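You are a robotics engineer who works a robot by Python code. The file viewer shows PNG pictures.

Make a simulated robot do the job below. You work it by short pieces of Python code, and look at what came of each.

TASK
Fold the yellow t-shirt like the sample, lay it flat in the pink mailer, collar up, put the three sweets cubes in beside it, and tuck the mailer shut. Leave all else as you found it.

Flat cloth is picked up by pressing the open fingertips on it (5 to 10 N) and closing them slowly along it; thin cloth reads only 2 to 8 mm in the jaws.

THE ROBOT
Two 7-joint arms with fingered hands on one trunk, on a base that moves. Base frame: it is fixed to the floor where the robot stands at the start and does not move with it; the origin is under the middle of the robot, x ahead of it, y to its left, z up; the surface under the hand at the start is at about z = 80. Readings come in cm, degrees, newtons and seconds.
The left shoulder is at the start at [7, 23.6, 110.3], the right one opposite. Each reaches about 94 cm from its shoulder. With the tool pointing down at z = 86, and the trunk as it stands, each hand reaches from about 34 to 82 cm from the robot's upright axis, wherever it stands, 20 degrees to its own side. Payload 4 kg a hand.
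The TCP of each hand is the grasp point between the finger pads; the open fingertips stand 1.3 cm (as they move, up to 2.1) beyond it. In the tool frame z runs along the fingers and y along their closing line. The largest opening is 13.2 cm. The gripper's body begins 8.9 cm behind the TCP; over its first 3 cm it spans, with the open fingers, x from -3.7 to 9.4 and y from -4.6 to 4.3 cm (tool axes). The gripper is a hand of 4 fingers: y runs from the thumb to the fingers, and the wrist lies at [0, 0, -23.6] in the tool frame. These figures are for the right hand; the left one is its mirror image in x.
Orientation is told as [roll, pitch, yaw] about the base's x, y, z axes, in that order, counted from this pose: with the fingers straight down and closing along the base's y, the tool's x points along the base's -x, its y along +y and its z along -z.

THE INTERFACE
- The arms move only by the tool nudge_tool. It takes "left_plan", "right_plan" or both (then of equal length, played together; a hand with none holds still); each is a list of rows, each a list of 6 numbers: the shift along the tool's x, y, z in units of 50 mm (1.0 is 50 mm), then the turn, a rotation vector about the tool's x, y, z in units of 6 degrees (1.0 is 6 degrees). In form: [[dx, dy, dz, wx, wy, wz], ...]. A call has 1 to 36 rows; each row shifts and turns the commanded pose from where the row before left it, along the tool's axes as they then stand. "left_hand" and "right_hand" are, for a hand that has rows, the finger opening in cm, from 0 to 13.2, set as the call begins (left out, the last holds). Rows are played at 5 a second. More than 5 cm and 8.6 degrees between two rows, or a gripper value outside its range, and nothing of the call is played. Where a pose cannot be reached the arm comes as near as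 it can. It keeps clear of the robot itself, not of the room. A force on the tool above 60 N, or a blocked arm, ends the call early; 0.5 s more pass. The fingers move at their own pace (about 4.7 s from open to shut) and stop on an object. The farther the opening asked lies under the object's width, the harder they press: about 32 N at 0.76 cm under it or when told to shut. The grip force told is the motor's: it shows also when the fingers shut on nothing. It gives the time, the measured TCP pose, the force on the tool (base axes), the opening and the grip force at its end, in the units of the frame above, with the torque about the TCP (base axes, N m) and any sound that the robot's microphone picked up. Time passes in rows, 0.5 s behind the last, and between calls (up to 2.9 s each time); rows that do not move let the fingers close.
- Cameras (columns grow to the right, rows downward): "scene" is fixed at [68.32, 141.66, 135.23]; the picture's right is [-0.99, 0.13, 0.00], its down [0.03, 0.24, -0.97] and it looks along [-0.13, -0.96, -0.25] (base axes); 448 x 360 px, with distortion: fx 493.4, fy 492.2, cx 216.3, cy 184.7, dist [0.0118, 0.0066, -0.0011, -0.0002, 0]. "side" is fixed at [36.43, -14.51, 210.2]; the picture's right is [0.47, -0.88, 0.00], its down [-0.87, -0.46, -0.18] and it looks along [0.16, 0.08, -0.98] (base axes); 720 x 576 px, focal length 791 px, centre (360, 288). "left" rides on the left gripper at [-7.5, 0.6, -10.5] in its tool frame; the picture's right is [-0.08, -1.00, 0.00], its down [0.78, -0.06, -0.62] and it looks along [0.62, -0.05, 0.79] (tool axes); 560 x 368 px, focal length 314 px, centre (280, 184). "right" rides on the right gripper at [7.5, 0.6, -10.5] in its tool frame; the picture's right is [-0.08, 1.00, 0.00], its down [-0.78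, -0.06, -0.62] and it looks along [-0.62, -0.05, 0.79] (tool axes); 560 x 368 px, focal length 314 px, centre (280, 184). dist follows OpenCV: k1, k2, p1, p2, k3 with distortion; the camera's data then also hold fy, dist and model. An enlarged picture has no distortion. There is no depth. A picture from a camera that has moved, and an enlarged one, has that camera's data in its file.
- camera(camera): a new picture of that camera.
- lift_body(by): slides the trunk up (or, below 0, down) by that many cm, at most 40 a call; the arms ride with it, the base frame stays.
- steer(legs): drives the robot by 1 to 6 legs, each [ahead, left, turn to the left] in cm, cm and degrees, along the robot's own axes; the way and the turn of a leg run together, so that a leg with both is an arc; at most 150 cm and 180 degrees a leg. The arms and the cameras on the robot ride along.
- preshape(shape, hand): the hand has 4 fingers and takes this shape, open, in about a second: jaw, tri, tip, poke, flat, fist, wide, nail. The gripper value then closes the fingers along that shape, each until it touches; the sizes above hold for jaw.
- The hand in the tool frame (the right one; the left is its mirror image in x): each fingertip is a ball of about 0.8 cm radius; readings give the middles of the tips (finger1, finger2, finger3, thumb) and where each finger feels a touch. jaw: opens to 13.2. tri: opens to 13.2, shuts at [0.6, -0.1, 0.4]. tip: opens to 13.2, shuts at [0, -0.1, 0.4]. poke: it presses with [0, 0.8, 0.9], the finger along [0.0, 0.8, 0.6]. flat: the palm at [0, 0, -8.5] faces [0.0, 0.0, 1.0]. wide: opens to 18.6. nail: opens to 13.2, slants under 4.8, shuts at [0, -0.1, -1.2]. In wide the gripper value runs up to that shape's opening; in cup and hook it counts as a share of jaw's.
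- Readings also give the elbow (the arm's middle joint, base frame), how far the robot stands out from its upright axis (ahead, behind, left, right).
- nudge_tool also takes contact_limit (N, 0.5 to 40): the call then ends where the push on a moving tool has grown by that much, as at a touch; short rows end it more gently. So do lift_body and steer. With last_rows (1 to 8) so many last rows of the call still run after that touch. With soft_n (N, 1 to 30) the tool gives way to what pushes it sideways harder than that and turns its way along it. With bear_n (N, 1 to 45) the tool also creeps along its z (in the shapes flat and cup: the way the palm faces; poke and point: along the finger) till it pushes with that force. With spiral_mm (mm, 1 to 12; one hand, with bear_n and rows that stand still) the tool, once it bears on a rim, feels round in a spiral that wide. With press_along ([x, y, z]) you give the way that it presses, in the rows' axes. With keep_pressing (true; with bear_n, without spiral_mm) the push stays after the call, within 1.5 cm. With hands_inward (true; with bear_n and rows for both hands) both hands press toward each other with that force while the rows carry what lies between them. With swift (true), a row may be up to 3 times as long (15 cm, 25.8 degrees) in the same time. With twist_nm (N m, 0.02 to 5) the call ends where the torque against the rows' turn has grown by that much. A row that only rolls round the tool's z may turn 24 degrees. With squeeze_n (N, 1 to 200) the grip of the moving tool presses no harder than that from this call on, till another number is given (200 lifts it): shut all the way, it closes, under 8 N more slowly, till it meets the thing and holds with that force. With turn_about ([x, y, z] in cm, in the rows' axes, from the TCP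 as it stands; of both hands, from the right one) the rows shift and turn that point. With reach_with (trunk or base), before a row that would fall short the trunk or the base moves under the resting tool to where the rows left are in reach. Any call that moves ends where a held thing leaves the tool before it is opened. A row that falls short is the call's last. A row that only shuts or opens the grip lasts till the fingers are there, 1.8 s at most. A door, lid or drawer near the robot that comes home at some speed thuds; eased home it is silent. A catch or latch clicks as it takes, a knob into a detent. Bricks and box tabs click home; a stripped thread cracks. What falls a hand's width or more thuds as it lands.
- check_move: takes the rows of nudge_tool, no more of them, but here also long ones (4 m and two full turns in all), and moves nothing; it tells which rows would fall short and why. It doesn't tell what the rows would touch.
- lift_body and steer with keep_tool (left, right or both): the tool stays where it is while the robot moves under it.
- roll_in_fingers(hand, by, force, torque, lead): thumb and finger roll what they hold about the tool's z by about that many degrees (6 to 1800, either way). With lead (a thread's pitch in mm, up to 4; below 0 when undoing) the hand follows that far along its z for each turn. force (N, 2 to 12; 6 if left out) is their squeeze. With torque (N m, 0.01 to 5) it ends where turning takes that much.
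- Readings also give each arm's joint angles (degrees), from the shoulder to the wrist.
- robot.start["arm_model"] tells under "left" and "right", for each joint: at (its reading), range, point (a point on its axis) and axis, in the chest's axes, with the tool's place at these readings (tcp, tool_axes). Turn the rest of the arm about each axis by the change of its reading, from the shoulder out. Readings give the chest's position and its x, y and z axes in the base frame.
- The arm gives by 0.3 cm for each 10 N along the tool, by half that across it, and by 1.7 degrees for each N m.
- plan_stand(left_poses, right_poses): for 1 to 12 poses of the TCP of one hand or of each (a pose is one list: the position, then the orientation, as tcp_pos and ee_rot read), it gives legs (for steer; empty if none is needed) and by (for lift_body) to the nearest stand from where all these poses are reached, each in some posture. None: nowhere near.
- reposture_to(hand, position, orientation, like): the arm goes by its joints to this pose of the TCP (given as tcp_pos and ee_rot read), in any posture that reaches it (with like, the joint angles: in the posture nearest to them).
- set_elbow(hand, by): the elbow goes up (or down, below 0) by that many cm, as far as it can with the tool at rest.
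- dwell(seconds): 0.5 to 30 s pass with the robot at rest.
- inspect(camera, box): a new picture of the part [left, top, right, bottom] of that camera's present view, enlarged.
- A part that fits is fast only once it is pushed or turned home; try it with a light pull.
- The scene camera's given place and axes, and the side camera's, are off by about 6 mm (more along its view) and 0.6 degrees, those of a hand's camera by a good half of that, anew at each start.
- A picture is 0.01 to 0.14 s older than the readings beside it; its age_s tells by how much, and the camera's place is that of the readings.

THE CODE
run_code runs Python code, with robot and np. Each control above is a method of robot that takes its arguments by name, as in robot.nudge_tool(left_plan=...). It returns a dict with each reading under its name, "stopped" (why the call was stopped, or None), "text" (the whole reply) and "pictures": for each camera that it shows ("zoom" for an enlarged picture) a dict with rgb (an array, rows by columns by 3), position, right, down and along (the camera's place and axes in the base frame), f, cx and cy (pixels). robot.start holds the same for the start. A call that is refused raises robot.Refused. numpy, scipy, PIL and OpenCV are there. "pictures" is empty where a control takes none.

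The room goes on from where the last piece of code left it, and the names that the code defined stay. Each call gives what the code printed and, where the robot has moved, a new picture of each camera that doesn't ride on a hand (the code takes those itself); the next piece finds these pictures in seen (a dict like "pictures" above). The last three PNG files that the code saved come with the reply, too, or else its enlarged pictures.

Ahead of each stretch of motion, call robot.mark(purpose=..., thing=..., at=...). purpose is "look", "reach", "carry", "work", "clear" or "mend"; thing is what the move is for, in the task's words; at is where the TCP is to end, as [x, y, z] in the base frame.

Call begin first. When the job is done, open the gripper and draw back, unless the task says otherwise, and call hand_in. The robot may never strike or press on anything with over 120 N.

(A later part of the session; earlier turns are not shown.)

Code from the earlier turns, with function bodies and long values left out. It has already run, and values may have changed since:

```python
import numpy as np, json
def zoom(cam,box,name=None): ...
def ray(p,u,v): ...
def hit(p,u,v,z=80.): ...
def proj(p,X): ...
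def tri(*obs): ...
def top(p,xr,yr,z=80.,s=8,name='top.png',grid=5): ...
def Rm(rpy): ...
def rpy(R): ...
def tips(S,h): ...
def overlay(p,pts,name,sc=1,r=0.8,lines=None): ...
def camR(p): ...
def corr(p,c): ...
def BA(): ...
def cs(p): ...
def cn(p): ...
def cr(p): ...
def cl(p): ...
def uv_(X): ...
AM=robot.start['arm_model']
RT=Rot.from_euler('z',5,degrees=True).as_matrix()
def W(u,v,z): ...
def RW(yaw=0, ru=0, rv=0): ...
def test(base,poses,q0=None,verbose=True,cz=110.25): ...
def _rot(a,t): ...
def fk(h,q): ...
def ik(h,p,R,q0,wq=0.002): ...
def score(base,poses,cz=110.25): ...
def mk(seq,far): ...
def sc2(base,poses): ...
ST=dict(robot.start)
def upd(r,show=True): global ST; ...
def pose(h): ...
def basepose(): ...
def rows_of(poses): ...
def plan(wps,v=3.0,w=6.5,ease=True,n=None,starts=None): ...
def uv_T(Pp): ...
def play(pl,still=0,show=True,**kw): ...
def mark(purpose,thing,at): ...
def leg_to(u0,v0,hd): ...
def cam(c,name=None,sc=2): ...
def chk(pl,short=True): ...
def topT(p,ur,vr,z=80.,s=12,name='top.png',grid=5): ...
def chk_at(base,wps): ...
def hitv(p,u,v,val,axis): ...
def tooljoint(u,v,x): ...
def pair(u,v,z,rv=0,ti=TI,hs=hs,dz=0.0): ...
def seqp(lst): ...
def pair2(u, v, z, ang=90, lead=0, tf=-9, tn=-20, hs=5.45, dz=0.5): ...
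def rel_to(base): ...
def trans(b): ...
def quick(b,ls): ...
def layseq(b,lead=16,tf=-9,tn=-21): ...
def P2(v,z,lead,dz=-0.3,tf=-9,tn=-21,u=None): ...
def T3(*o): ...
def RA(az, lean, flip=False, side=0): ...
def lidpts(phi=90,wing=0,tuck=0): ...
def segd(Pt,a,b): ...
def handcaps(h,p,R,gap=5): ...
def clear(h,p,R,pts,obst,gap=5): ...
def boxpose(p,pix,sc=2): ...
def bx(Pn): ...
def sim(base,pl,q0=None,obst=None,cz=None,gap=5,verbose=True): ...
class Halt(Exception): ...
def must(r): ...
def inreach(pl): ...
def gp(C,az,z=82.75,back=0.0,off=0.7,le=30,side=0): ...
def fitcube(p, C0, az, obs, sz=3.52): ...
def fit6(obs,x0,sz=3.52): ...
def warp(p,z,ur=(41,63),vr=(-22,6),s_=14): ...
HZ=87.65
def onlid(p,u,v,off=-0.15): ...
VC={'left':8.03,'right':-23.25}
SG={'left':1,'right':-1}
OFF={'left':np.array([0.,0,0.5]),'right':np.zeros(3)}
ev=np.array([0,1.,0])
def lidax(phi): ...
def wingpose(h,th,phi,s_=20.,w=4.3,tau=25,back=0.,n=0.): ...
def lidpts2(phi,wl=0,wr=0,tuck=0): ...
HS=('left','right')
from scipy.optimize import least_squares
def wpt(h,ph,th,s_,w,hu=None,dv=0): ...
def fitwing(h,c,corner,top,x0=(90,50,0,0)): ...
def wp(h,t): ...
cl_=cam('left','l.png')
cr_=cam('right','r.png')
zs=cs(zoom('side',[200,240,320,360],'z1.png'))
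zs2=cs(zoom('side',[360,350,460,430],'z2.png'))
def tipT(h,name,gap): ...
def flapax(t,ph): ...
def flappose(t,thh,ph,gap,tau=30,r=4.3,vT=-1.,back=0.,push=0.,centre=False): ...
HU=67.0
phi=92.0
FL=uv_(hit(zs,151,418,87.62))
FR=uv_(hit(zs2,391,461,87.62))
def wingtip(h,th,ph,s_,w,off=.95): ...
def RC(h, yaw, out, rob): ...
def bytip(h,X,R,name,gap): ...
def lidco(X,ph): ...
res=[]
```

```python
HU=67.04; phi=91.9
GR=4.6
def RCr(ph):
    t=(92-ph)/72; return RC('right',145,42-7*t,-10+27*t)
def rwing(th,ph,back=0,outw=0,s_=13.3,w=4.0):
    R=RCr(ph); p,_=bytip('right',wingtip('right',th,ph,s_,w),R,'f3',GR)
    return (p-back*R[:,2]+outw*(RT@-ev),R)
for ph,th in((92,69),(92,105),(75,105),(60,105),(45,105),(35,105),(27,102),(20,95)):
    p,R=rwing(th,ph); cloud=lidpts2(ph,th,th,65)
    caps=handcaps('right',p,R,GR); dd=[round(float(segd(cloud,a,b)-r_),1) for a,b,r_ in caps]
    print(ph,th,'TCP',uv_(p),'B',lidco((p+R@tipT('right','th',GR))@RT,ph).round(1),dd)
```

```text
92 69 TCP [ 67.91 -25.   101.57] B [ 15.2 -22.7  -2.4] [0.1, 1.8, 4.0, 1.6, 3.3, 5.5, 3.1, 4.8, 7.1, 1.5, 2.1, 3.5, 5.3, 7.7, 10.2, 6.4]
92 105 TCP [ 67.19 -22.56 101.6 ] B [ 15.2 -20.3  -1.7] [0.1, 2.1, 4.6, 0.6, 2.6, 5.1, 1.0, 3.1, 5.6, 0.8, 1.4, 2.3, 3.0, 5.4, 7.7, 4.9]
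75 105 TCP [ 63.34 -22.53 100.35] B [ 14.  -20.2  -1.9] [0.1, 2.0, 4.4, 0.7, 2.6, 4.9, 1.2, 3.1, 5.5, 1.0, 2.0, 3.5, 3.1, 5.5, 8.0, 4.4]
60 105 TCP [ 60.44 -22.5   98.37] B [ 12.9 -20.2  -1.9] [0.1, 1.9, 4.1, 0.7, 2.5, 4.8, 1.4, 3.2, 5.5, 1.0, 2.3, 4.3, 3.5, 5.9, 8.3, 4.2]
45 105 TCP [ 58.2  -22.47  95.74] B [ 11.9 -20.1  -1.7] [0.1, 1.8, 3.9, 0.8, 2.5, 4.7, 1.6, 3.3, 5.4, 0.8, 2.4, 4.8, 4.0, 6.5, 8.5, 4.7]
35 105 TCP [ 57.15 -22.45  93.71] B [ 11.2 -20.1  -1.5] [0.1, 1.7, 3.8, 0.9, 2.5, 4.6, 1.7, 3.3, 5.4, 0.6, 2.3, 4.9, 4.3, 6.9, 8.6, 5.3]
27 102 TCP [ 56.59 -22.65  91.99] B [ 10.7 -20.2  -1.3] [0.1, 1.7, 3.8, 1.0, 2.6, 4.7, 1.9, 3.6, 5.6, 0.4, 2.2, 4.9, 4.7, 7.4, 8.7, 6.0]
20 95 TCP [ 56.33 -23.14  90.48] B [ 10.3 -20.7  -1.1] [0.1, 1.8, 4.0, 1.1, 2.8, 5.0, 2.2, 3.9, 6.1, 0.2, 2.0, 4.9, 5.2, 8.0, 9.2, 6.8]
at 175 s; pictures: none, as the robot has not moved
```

```python
def backed(P,d): return (P[0]-d*P[1][:,2],P[1])
TAU=30; VT=-1.0
LID=lidpts2(phi,75,75,0)
Lw=[backed(pose('left'),4.2),
    (W(60.5,5.5,118.5),RW(158,-8,-22)),
    (W(61.5,4.0,123.0),RW(122,-20,-20)),
    flappose(0,15,phi,3.5,TAU,vT=VT,back=6.2,centre=True)]
Rw=[backed(pose('right'),4.2),
    (W(61.5,-26.,115.),RW(25,15,-15)),
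    (W(63.5,-31.,113.),RW(85,25,-3)),
    (W(66.5,-32.,107.),RW(128,33,6))]
pl=plan({'left':Lw,'right':Rw},v=3.2,w=7.5)
print(len(pl['left'])); inreach(pl)
o=sim(basepose(),pl,gap=4.6)
for h in HS:
    print(h,[clear(h,p,R,x[3],LID,4.6)[1] for (p,R),x in zip(pl[h],o[h])])
    print([int(x[3][3][1]) for x in o[h]])
print(uv_(rwing(69,phi,outw=4)[0]), uv_(Lw[-1][0]))
```

```text
26
check: ['every row is in reach']
left maxerr 0.0 arm clr 13.2 hand clr 0.1 min elbow v 28 end q [ 133.   31. -117.   91.  -48.   38.  -17.] elb [ 36.  36. 146.]
right maxerr 0.0 arm clr 12.9 hand clr -0.0 min elbow v -53 end q [ 123.   40. -142.   73.  -49.   62.  -83.] elb [ 37. -48. 139.]
left [-0.3, 0.1, 1.2, 2.6, 3.2, 3.8, 4.4, 5.0, 5.4, 5.2, 4.9, 4.7, 4.5, 4.5, 4.5, 4.4, 4.4, 4.4, 4.2, 3.9, 3.5, 3.2, 3.0, 3.0, 3.3, 3.4]
[28, 28, 28, 28, 29, 31, 32, 33, 34, 35, 35, 36, 36, 36, 36, 37, 37, 37, 37, 37, 37, 37, 37, 36, 36, 36]
right [-0.6, -0.0, 1.0, 1.9, 2.2, 2.5, 3.1, 3.8, 4.5, 4.4, 4.3, 4.3, 4.3, 4.2, 4.1, 4.1, 4.2, 4.3, 4.4, 4.4, 4.5, 4.7, 5.0, 5.6, 5.9, 6.1]
[-42, -42, -43, -43, -44, -47, -49, -50, -51, -52, -52, -52, -53, -52, -52, -52, -52, -51, -51, -50, -50, -49, -49, -48, -48, -47]
[ 67.89 -29.   101.57] [ 66.62   2.32 122.91]
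at 175 s; pictures: scene, side
```

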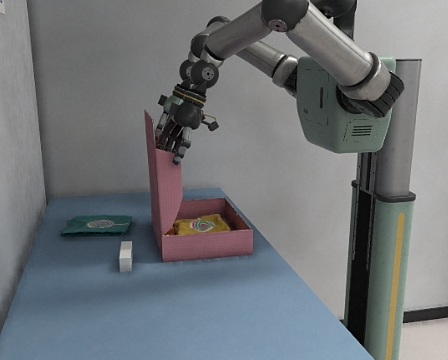

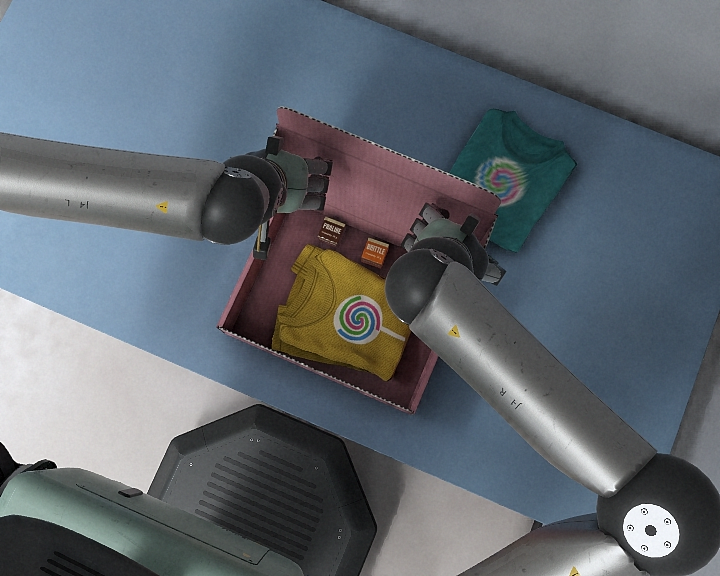

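```python
mark('reach','front tuck flap of the pink mailer',flappose(0,15,phi,3.5,TAU,vT=VT,centre=True)[0])
r=must(play(pl,left_hand=3.5,right_hand=GR))
cl_=cam('left','l.png'); cr_=cam('right','r.png')
a=zoom('scene',[90,60,290,275],'z_scene.png')
```

```text
t 180.8 stopped: None
  left uvz [ 66.6    2.26 122.86] rpyT [-15.2  29.4  82.4] F [ 0.3 -1.2 -0.4] gap 3.51 grip 0.0 q [ 135   33 -118   94  -46   38  -15] elb [ 36.  36. 147.]
  right uvz [ 66.52 -31.99 106.98] rpyT [-16.7 -29.4 130.6] F [0.7 0.3 0.3] gap 4.72 grip 0.1 q [ 118   44 -127   71  -66   56  -93] elb [ 38. -49. 137.]
   ["left joints allow a turn about the tool's z of: [170.0, -200.0]", "right joints allow a turn about the tool's z of: [270.0, -90.0]", 'stops so far: 2']
at 181 s; pictures: scene, side, l.png, r.png, z_scene.png
```

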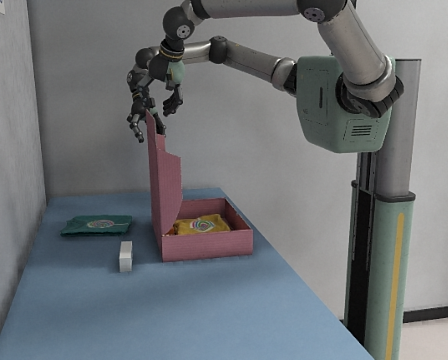

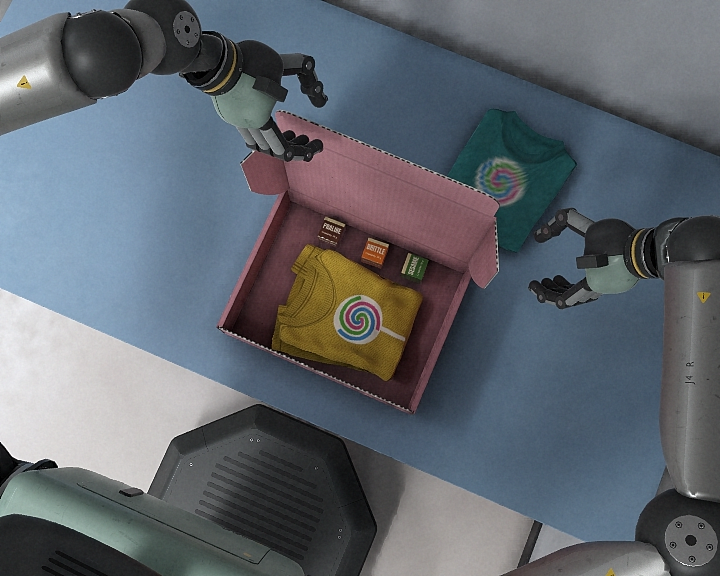

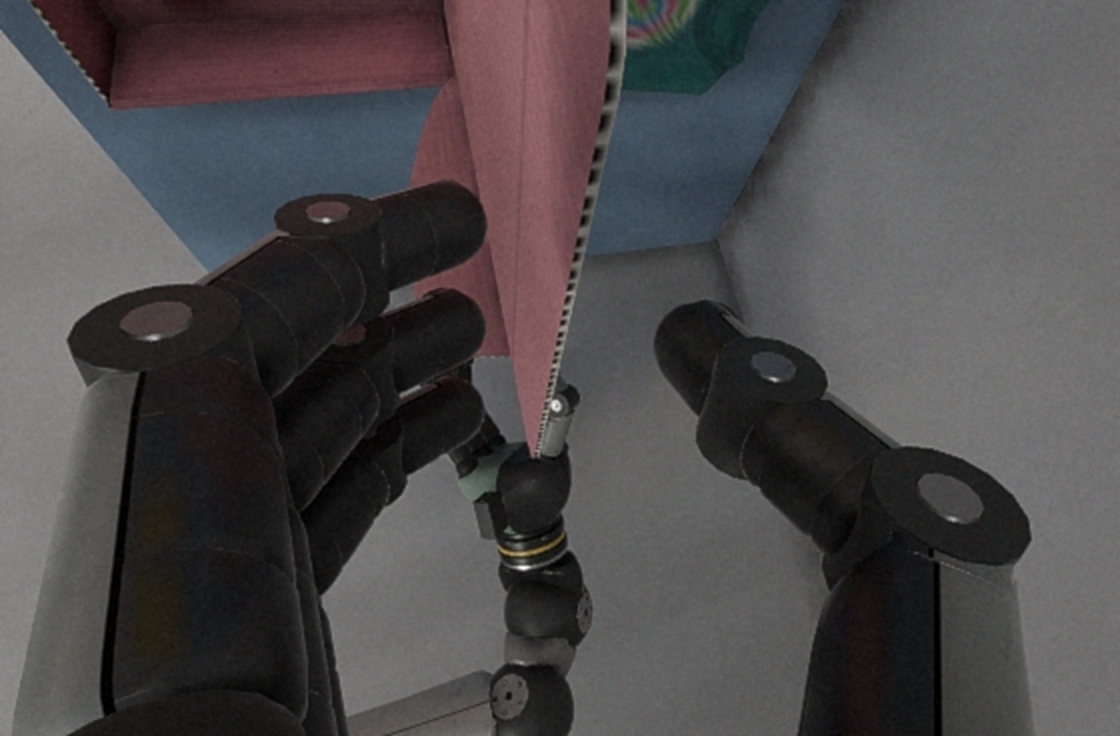

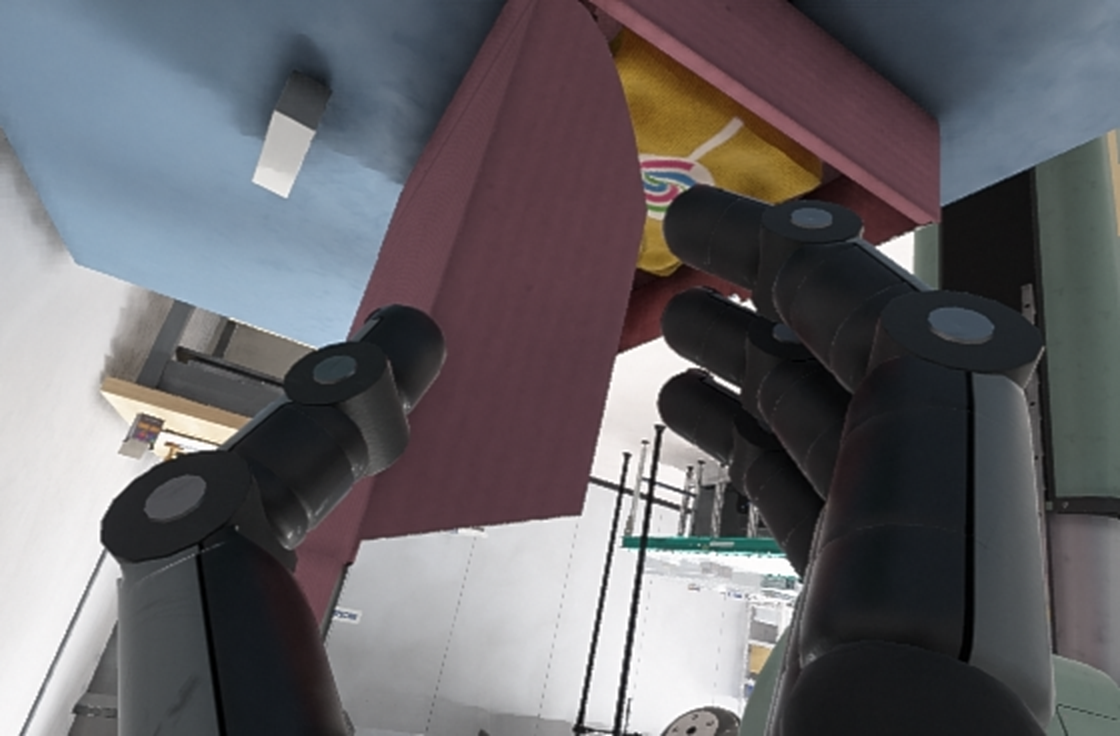

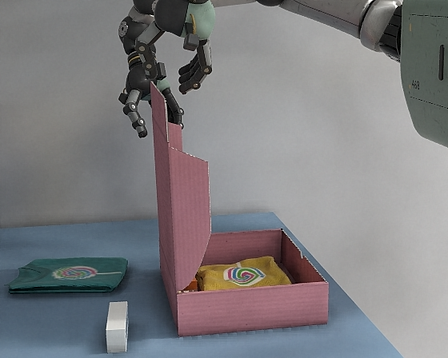

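```python
def outline(ph,wl,wr,tk):
    es,en=lidax(ph);H=np.array([HU,0,HZ]);L=[]
    S=[0,1.1,2.7,5.35,11.2,22.2,24.3];Wd=[0,1.1,2.7,4.4,6.3,6.3,0]
    for h,a in(('left',wl),('right',wr)):
        a=np.radians(a); L.append([H+s_*es+(VC[h]+SG[h]*w*np.cos(a))*ev+w*np.sin(a)*en for s_,w in zip(S,Wd)])
    L.append([H+VC['left']*ev,H+VC['left']*ev+24.9*es,H+VC['right']*ev+24.9*es,H+VC['right']*ev,H+VC['left']*ev])
    ef,nf=flapax(tk,ph); C=H+24.9*es
    L.append([C+7.5*ev,C+7.5*ev+6.8*ef,C-22.86*ev+6.8*ef,C-22.86*ev])
    L.append([[HU+.07,9.2,87.6],[HU-25.33,9.2,87.6],[HU-25.33,-24.55,87.6],[HU+.07,-24.55,87.6]])
    ca,sa=np.cos(np.radians(ROT)),np.sin(np.radians(ROT)); Rz=np.array([[ca,-sa,0],[sa,ca,0],[0,0,1]]); c0=np.array([HU,-7.65,0])
    return [((np.array(l)-c0)@Rz.T+c0)@RT.T for l in L]
ROT=-0.5
zs=cs(zoom('side',[200,80,560,430])); zn=cn(zoom('scene',[90,60,290,275]))
O=outline(91.0,62,62,0)
overlay(zs,[],'o_side.png',sc=1.6,lines=O); overlay(zn,[],'o_scene.png',sc=2.4,lines=O)
im=dict(cl_); overlay(cl_,[],'o_l.png',sc=2,lines=[np.linspace(O[3][1]*.9+O[3][2]*.1,O[3][2],10)])
```

```text
at 181 s; pictures: o_side.png, o_scene.png, o_l.png
```

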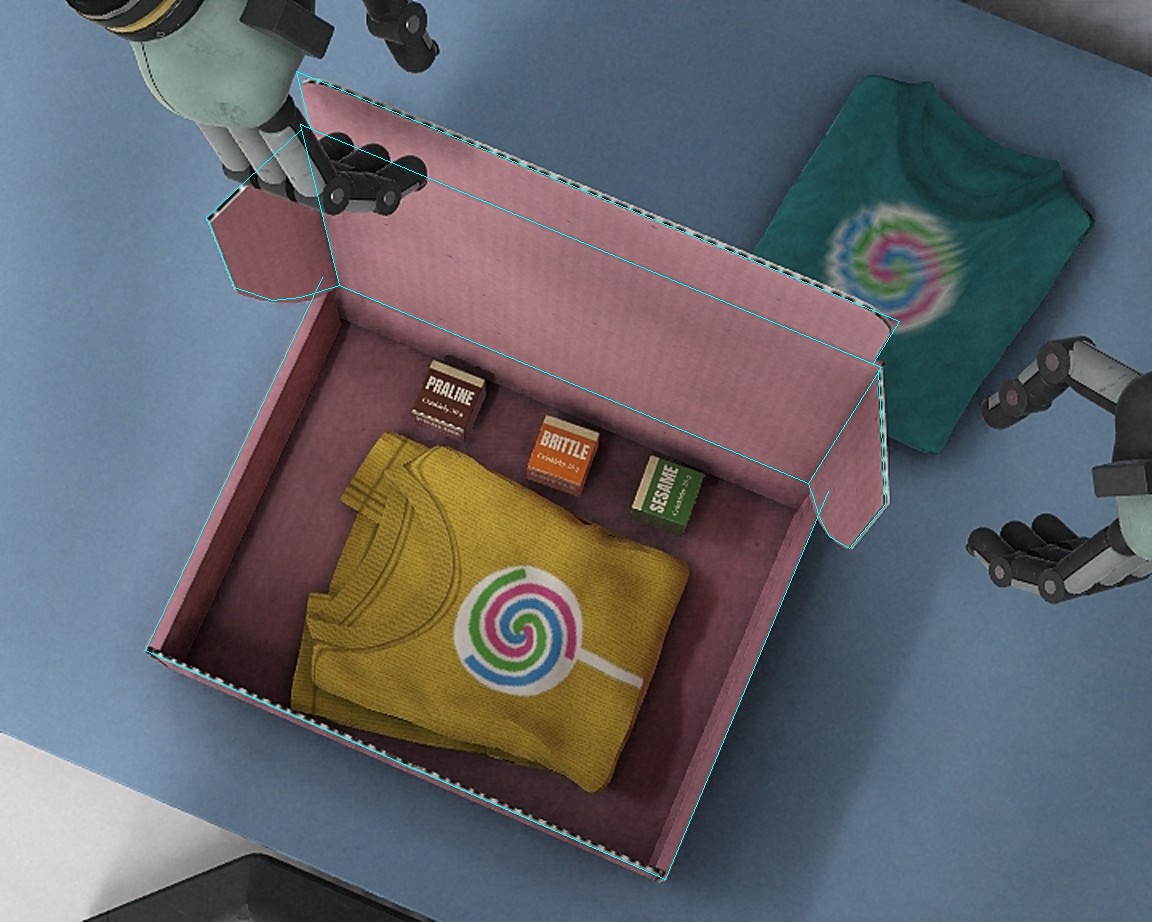

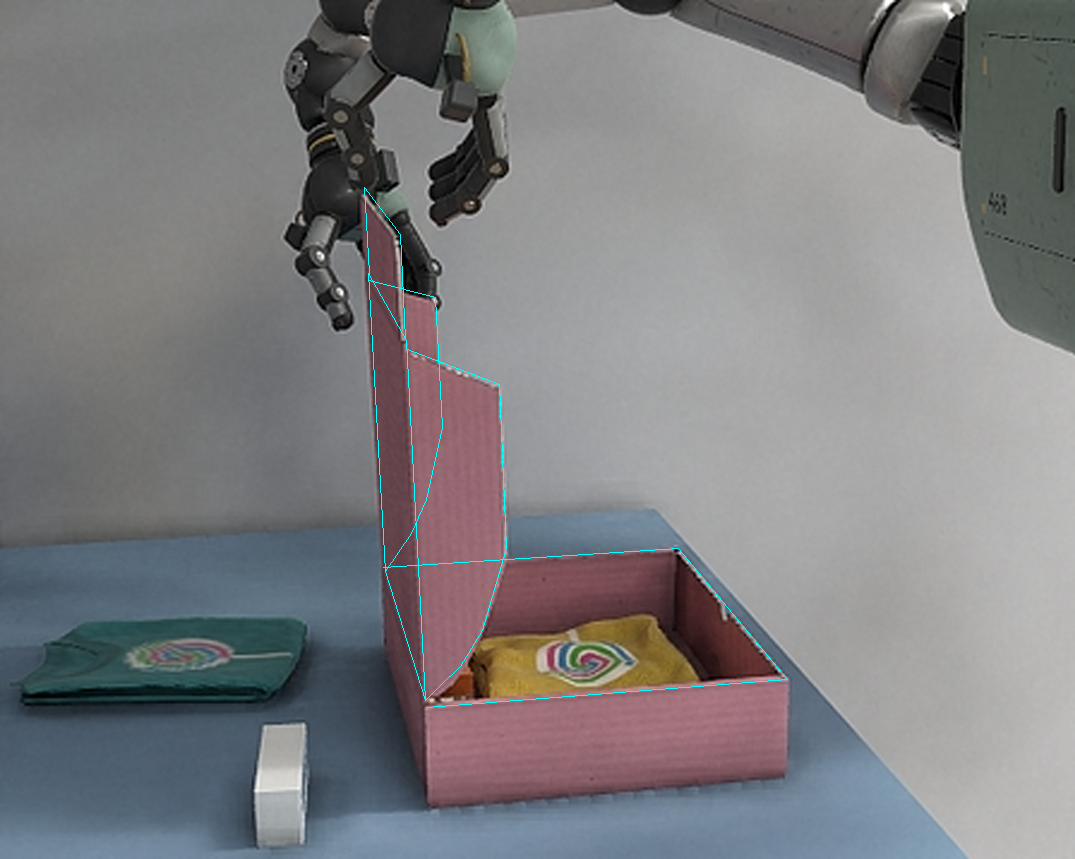

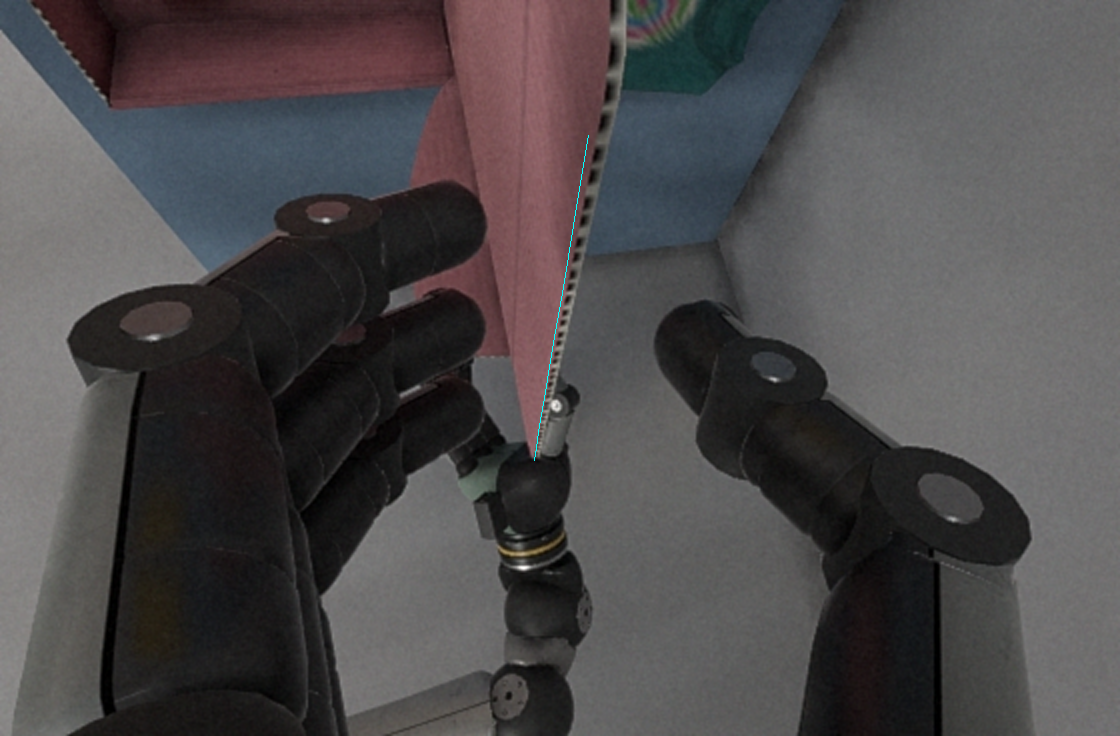

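```python
phi=91.3; HU=67.1
P0=flappose(0,15,phi,3.5,TAU,vT=VT,centre=True)
pl1=plan({'left':[P0]},v=1.7)
sch=[(0,17),(0,20),(0,23),(1,26),(4,30),(9,35),(16,41),(24,48),(32,55),(40,61),(48,66),(56,70),(64,73),(72,75),(78,75),(81,75)]
fp=[flappose(t,th,phi,.8,TAU,vT=VT,push=.1) for t,th in sch]
print(uv_(P0[0]),[uv_(p).round(1).tolist() for p,R in fp])
inreach({'left':pl1['left']+fp+[flappose(t,75,phi,3.5,TAU,vT=VT,push=.1) for t in (90,100,110,120)]})
r=must(play(pl1,contact_limit=5))
cl_=cam('left','l.png')
```

```text
[ 67.58  -0.78 117.69] [[67.2, -0.8, 117.3], [67.2, -0.8, 117.2], [67.2, -0.8, 117.1], [67.2, -0.8, 117.1], [67.0, -0.8, 117.0], [66.6, -0.8, 117.0], [66.1, -0.8, 116.8], [65.6, -0.8, 116.6], [65.1, -0.8, 116.3], [64.7, -0.8, 115.9], [64.2, -0.8, 115.5], [63.8, -0.8, 115.1], [63.5, -0.8, 114.6], [63.2, -0.8, 114.1], [63.0, -0.8, 113.7], [62.9, -0.8, 113.4]]
check: ['every row is in reach']
t 184.2 stopped: None
  left uvz [ 67.55  -0.72 117.73] rpyT [-15.6  28.7  82.2] F [0.2 0.3 0.1] gap 3.51 grip 0.1 q [ 129   30 -118   95  -43   31  -14] elb [ 38.  35. 145.]
  right uvz [ 66.56 -32.04 106.98] rpyT [-16.7 -29.4 130.5] F [ 0.3  0.3 -0.2] gap 4.72 grip 0.0 q [ 118   44 -128   71  -66   56  -93] elb [ 38. -49. 137.]
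   ["left joints allow a turn about the tool's z of: [170.0, -200.0]", 'stops so far: 2']
at 184 s; pictures: scene, side, l.png
```

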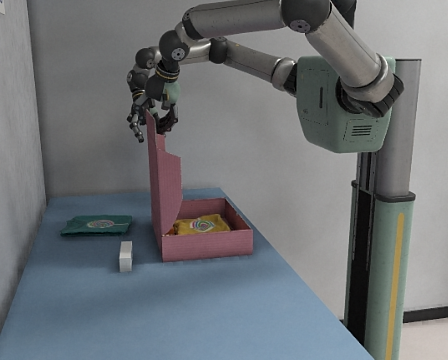

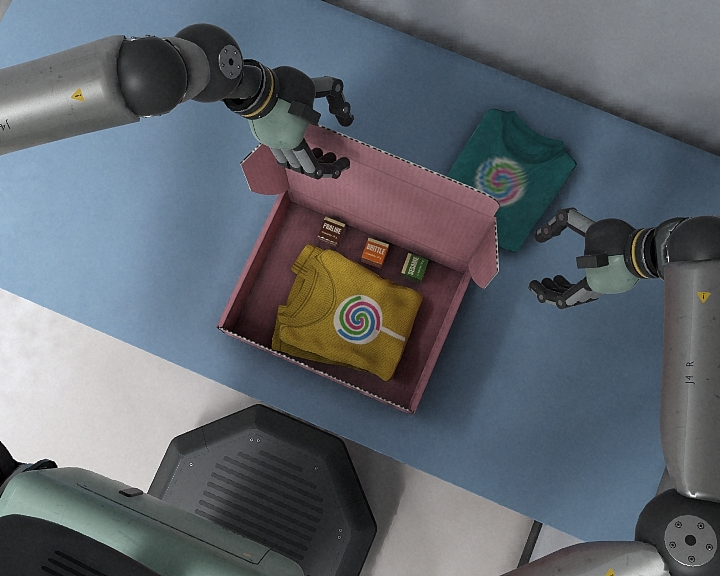

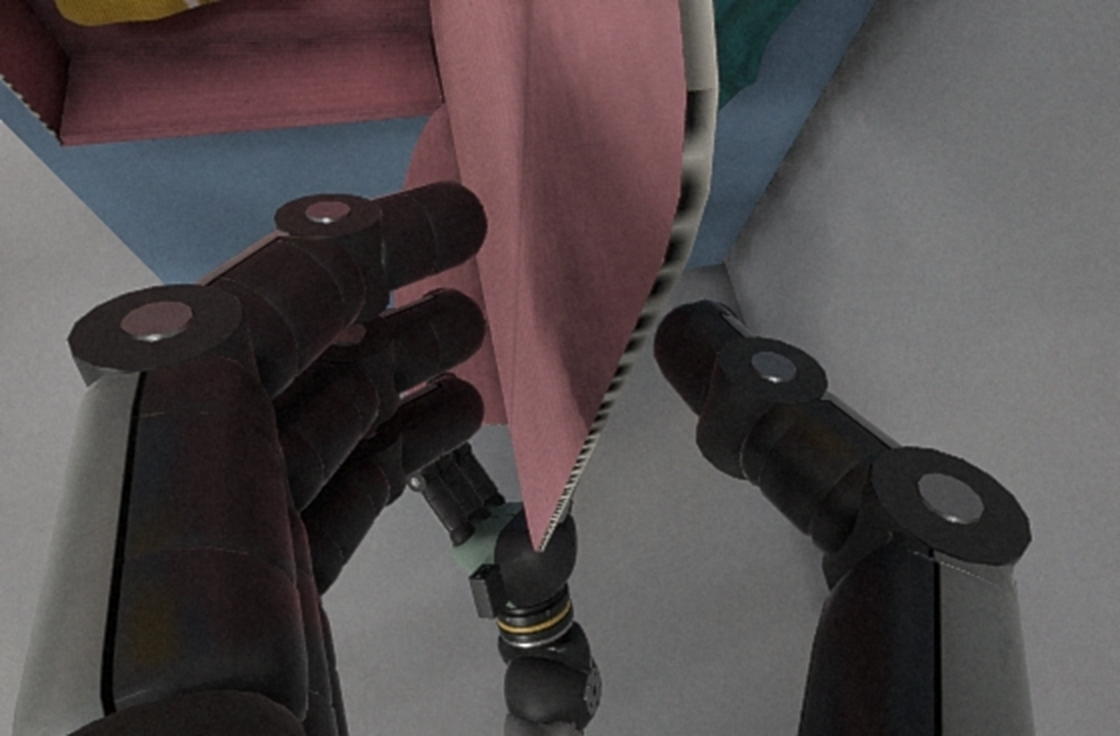

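```python
mark('work','front tuck flap of the pink mailer',flappose(120,75,phi,3.5,TAU,vT=VT,push=.1)[0])
pl={'left':[pose('left')]+fp}
r=must(play(pl,left_hand=0.8,contact_limit=12))
cl_=cam('left','l.png'); cr_=cam('right','r.png')
zn=cn(zoom('scene',[90,60,290,275])); overlay(zn,[],'o_scene.png',sc=2.4,lines=outline(phi,62,62,81))
for k in ('left_torque','left_fingertips'): print(k,r[k])
```

```text
t 188.3 stopped: stopped in row 16 (left hand): the force on the tool changed by as much as was asked; the commanded pose now lies on the row's line, as far along as the tool got
  left uvz [ 62.88  -0.73 114.36] rpyT [-76.1   8.5  61.7] F [-1.3 -1.2  4.3] gap 0.9 grip 9.7 q [ 111   48 -124  137    5  -53  -69] elb [ 37.  44. 133.]
  right uvz [ 66.53 -32.02 106.99] rpyT [-16.7 -29.4 130.5] F [ 0.8 -0.1  0. ] gap 4.72 grip 0.0 q [ 118   43 -128   71  -66   56  -93] elb [ 38. -49. 137.]
   ['left_touch: [[-2.72, 0.95, 1.26], -, -, [0.18, -0.83, -0.05]]', "left joints allow a turn about the tool's z of: [110.0, -250.0]", 'stops so far: 2', "stopped in row 16 (left hand): the force on the tool changed by as much as was asked; the commanded pose now lies on the row's line, as far along as the tool got"]
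Traceback (most recent call last):
  File "code105", line 3, in <module>
    r=must(play(pl,left_hand=0.8,contact_limit=12))
  File "code64", line 25, in must
    if r.get('stopped') or 'leant' in r['text']: raise Halt(r.get('stopped') or 'leant')
                                                 ^^^^^^^^^^^^^^^^^^^^^^^^^^^^^^^^^^^^^^^
Halt: stopped in row 16 (left hand): the force on the tool changed by as much as was asked; the commanded pose now lies on the row's line, as far along as the tool got
at 188 s; pictures: scene, side
```

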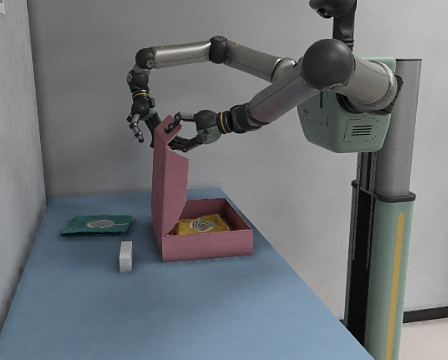

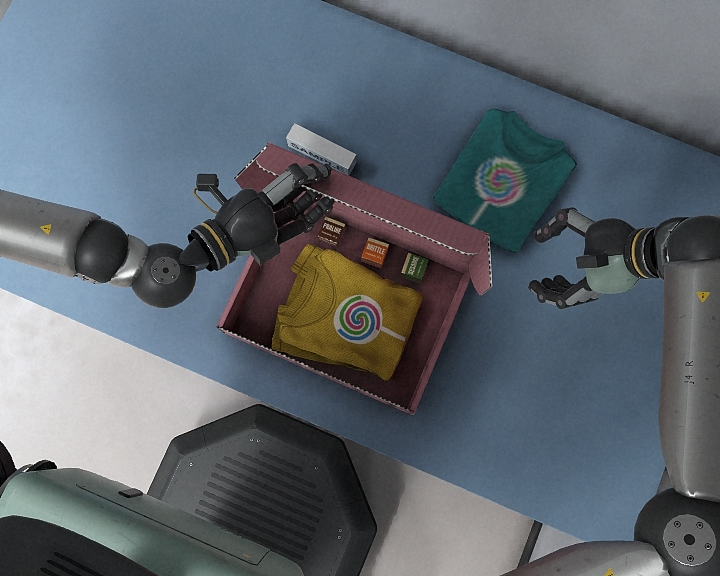

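```python
cl_=cam('left','l.png'); cr_=cam('right','r.png')
zn=cn(zoom('scene',[130,95,230,175],'z_scene.png'))
for k in ('left_torque','left_fingertips'): print(k,ST[k])
print(uv_T(tips(ST,'left')).round(2))
```

```text
left_torque [-0.04, 0.13, 0.14]
left_fingertips [[-2.32, 1.04, 0.37], [0.02, 0.94, 0.4], [2.36, 0.74, 0.46], [0.08, -1.46, 0.32]]
[[ 63.98   1.09 112.93]
 [ 62.94  -0.96 113.37]
 [ 61.95  -3.02 113.89]
 [ 63.51  -0.94 115.7 ]]
at 188 s; pictures: l.png, r.png, z_scene.png
```

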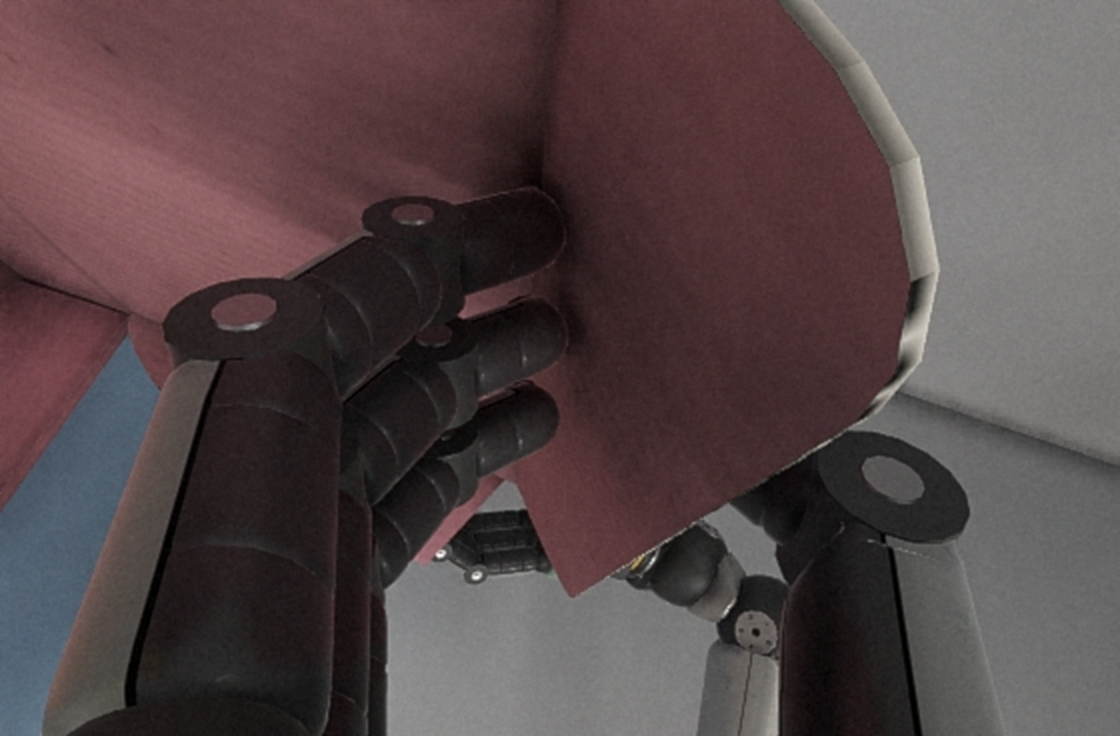

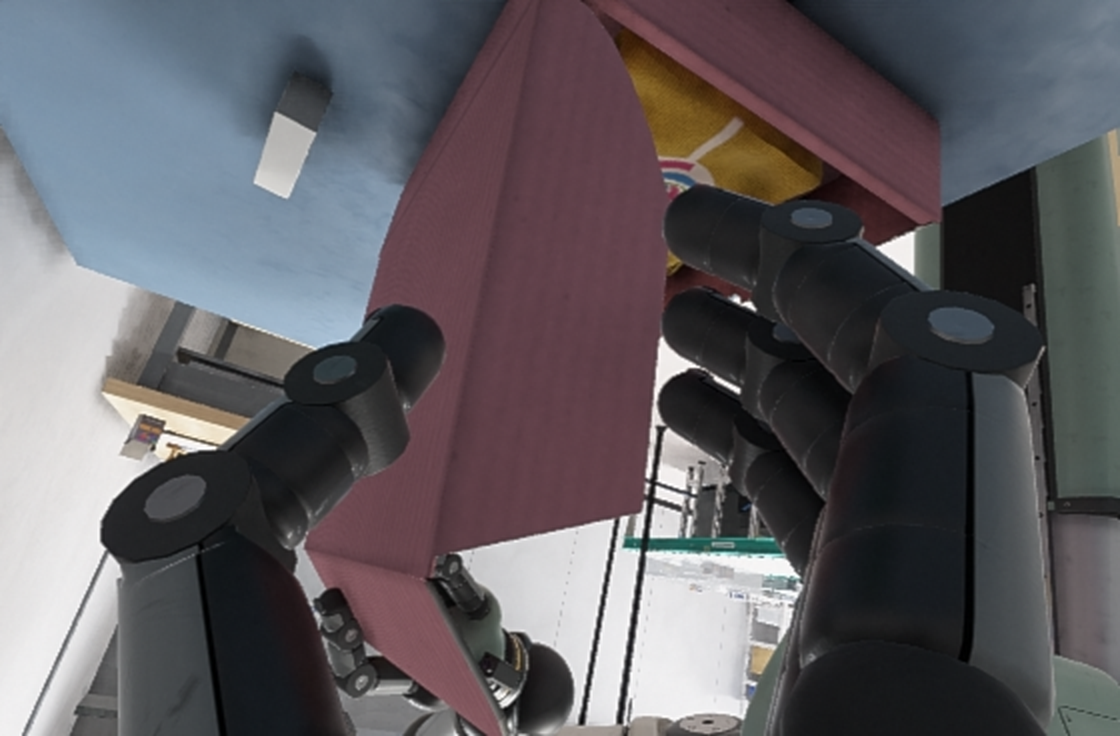

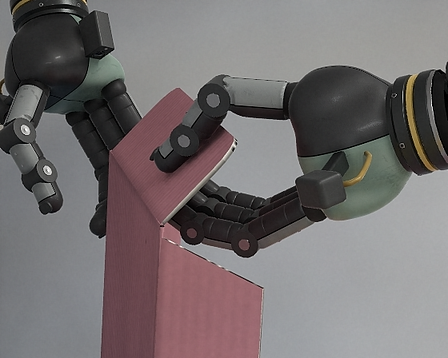

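```python
zs=cs(zoom('side',[200,100,520,320]))
def fitlid():
    def f(x):
        O=outline(x[0],62,62,x[1]); 
        return np.r_[proj(zn,O[3][0])-[163,225],proj(zn,O[3][3])-[110,150],proj(zn,O[0][5])-[262,289],
                     (proj(zn,O[3][1]*.93+O[3][2]*.07)-[231,137])*.7]
    s_=least_squares(f,[85,40]); return s_.x,s_.fun.round(1)
x,e=fitlid(); print(x,e)
O=outline(x[0],62,62,x[1])
overlay(zs,[],'o_side.png',sc=1.6,lines=O); overlay(zn,uv_T(tips(ST,'left')-[0,0,.5])@RT.T,'o_scene.png',sc=2.4,lines=O)
es,en=lidax(x[0]); ef,nf=flapax(x[1],x[0]); C=np.array([HU,0,HZ])+24.9*es
for T_ in uv_T(tips(ST,'left')-[0,0,.5]): print('r %.2f nf %.2f | s %.2f n %.2f'%((T_-C)@ef,(T_-C)@nf,(T_-C)@es,(T_-C)@en))
```

```text
[85.62 40.26] [-2.1 -2.   2.8  0.1 -0.4 -6.1  2.8 -2.9]
r 0.82 nf 0.90 | s 0.05 n 1.21
r 1.86 nf 1.33 | s 0.56 n 2.22
r 2.93 nf 1.67 | s 1.16 n 3.17
r 3.12 nf -0.71 | s 2.84 n 1.47
at 188 s; pictures: o_side.png, o_scene.png
```

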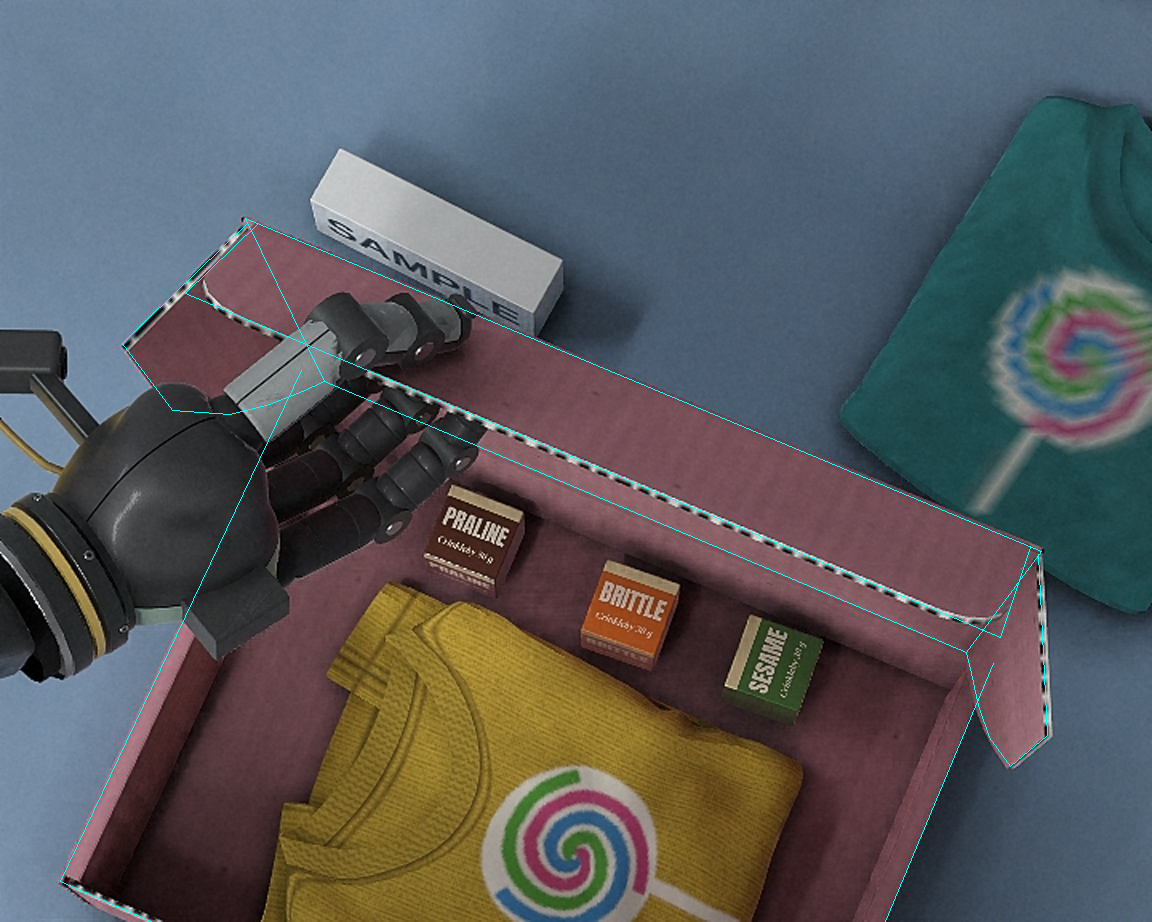

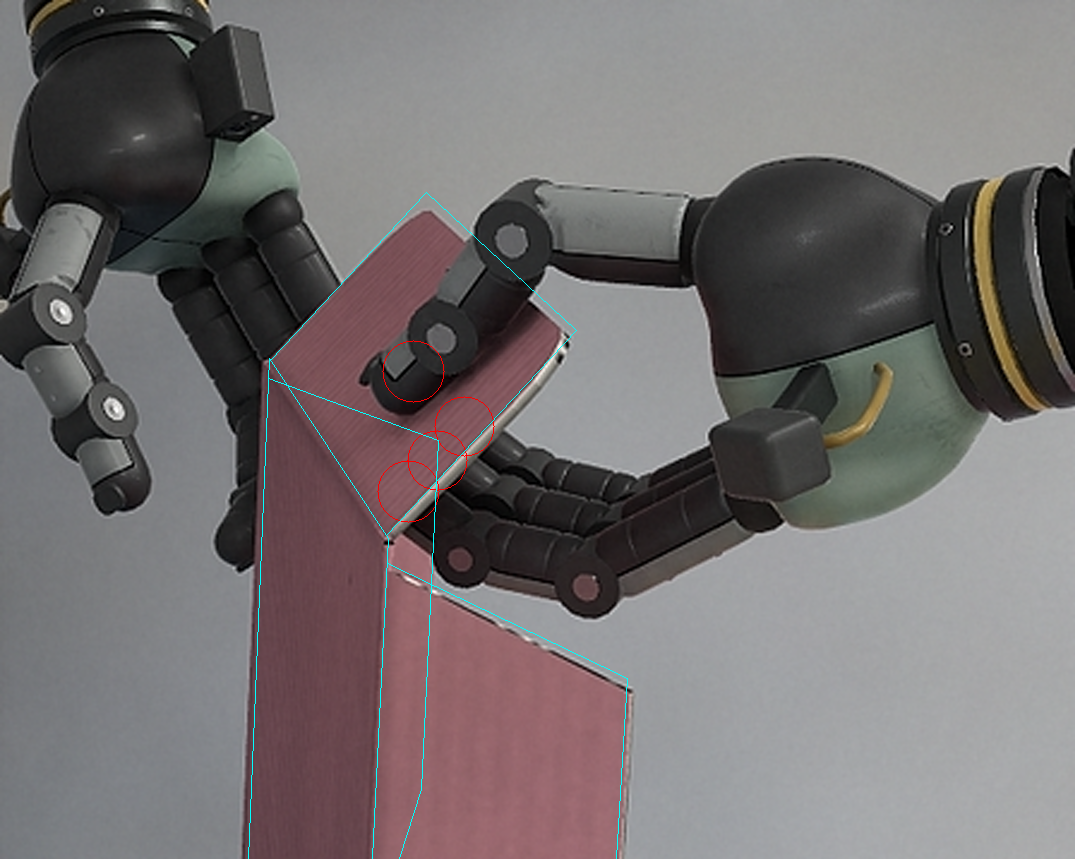

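```python
def Rflap(thh,ph,tau):
    eh,nh=flapax(thh,ph); z=-np.cos(np.radians(tau))*eh-np.sin(np.radians(tau))*ev; return RT@np.stack([np.cross(nh,z),nh,z],1)
p0,R0_=pose('left'); f1_0=tips(ST,'left')[0]
def seat(ph,t): 
    es,en=lidax(ph); return np.array([HU,0,HZ])+(24.9-.95*np.tan(np.radians(t/2)))*es+.95*en
DOFF=uv_(f1_0)-seat(85.6,41); print('told minus model',DOFF)
f1T=np.array(ST['left_fingertips'][0])
def ph1(k):
    ph=85.6+(90.3-85.6)*k; rel=69.3+(100-69.3)*k; t=rel-28.3
    R=Rflap(rel,ph,TAU); return (RT@(seat(ph,t)+DOFF)-R@f1T,R),ph,t
K=[.05,.15,.28,.42,.56,.7,.84,.95,1]
A=[ph1(k) for k in K]
print(uv_(ph1(0)[0][0]),uv_(p0))
# phase 2: thumb pushes, f1 slides down the lid
pe,Re=A[-1][0]; thT=np.array([0.05,-1.46,.32]); es,en=lidax(90.3); C=np.array([HU,0,HZ])+24.9*es
th0=uv_(pe+Re@thT)-DOFF*[1,0,1]; print('thumb s,n',(th0-C)@es,(th0-C)@en)
def ph2(t,gap):
    n=.95+1.13+(gap+1.74)*.174; r_=(n+.95*np.cos(np.radians(t)))/np.sin(np.radians(t))
    ef,nf=flapax(t,90.3); X=C+r_*ef-.8*nf; X[1]=th0[1]
    return (RT@(X+DOFF*[1,0,1])-Re@tipT('left','th',gap),Re),90.3,t,gap
B=[ph2(t,g) for t,g in((73,1.1),(76,1.6),(81,2.2),(88,2.8),(96,3.0),(104,3.0),(112,3.0),(118,3.0),(121,3.0))]
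for (P,ph,t,*g) in A+B:
    g=g[0] if g else .8
    cloud=lidpts2(ph,62,62,t); caps=handcaps('left',*P,g)
    print(round(ph,1),round(t),uv_(P[0]).round(1),[round(float(segd(cloud,a,b)-r_),1) for a,b,r_ in caps])
pl={'left':[pose('left')]+[a[0] for a in A+B]}; inreach(pl); o=sim(basepose(),pl,gap=1)
```

```text
told minus model [-0.29  1.09  0.88]
[ 62.85  -0.73 114.34] [ 62.88  -0.73 114.36]
thumb s,n 1.5623044400738226 2.5937610580843997
85.8 43 [ 62.9  -0.7 114.3] [-0.2, 1.8, 4.3, 0.3, 2.3, 4.8, 0.8, 2.9, 5.4, 0.2, 0.3, 1.5, 3.1, 5.7, 3.2, 8.8]
86.3 46 [ 63.1  -0.7 114.3] [-0.2, 1.8, 4.2, 0.3, 2.3, 4.8, 0.8, 2.8, 5.3, 0.2, 0.3, 1.5, 3.0, 5.7, 3.1, 8.8]
86.9 50 [ 63.2  -0.7 114.2] [-0.2, 1.7, 4.2, 0.3, 2.3, 4.8, 0.8, 2.8, 5.3, 0.3, 0.4, 1.6, 3.0, 5.7, 3.1, 8.7]
87.6 54 [ 63.5  -0.7 114.1] [-0.3, 1.7, 4.2, 0.2, 2.2, 4.7, 0.7, 2.7, 5.2, 0.3, 0.4, 1.6, 3.0, 5.7, 3.1, 8.7]
88.2 58 [ 63.7  -0.7 113.9] [-0.3, 1.6, 4.1, 0.2, 2.2, 4.7, 0.7, 2.7, 5.2, 0.3, 0.4, 1.7, 3.0, 5.7, 3.0, 8.7]
88.9 62 [ 63.9  -0.7 113.8] [-0.3, 1.6, 4.1, 0.1, 2.1, 4.6, 0.6, 2.7, 5.2, 0.4, 0.5, 1.7, 2.9, 5.6, 2.8, 8.7]
89.5 67 [ 64.1  -0.7 113.7] [-0.4, 1.6, 4.0, 0.1, 2.1, 4.6, 0.6, 2.6, 5.1, 0.4, 0.5, 1.7, 2.9, 5.6, 2.5, 8.6]
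90.1 70 [ 64.3  -0.7 113.6] [-0.4, 1.5, 4.0, 0.1, 2.1, 4.6, 0.6, 2.6, 5.1, 0.4, 0.6, 1.7, 2.9, 5.6, 2.2, 8.6]
90.3 72 [ 64.4  -0.7 113.5] [-0.4, 1.5, 4.0, 0.1, 2.0, 4.5, 0.6, 2.6, 5.1, 0.5, 0.6, 1.8, 2.9, 5.6, 2.0, 8.6]
90.3 73 [ 64.2  -0.7 113.5] [-0.3, 1.6, 4.0, 0.2, 2.1, 4.5, 0.6, 2.6, 5.0, 0.6, 0.8, 2.0, 2.9, 5.6, 2.1, 8.6]
90.3 76 [ 64.2  -0.7 113.1] [0.2, 1.9, 4.1, 0.6, 2.5, 4.7, 1.1, 2.9, 5.2, 0.7, 0.9, 2.0, 2.9, 5.6, 1.9, 8.6]
90.3 81 [ 64.2  -0.7 112.6] [0.3, 1.9, 4.1, 1.2, 2.9, 4.8, 1.6, 3.3, 5.3, 0.7, 1.1, 2.1, 2.8, 5.5, 1.7, 8.5]
90.3 88 [ 64.1  -0.7 112. ] [0.3, 1.9, 4.1, 1.4, 3.0, 4.7, 2.1, 3.6, 5.2, 0.8, 1.3, 2.4, 2.7, 5.4, 1.4, 8.4]
90.3 96 [ 64.1  -0.7 111.5] [0.3, 1.9, 3.8, 1.4, 3.0, 4.3, 2.2, 3.4, 4.8, 0.8, 1.5, 2.8, 2.5, 5.2, 1.3, 8.3]
90.3 104 [ 64.1  -0.7 111.1] [0.3, 1.8, 3.3, 1.4, 3.0, 3.8, 2.1, 3.0, 4.3, 0.8, 1.9, 3.3, 2.5, 5.2, 1.3, 8.3]
90.3 112 [ 64.2  -0.7 110.7] [0.2, 1.8, 2.9, 1.4, 2.7, 3.4, 1.9, 2.4, 3.9, 0.8, 2.1, 3.8, 2.7, 5.4, 1.3, 8.5]
90.3 118 [ 64.2  -0.7 110.4] [0.2, 1.8, 2.7, 1.4, 2.4, 3.2, 1.6, 2.0, 3.7, 0.8, 2.2, 4.3, 2.9, 5.6, 1.2, 8.7]
90.3 121 [ 64.2  -0.7 110.2] [0.3, 1.8, 2.6, 1.4, 2.2, 3.1, 1.5, 1.9, 3.6, 0.8, 2.3, 4.5, 3.1, 5.8, 1.2, 8.9]
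check: ['every row is in reach']
left maxerr 0.0 arm clr 12.6 hand clr 0.9 min elbow v 40 end q [  80.   38. -130.  122.   73.  -33. -139.] elb [ 41.  40. 119.]
at 188 s; pictures: scene, side
```

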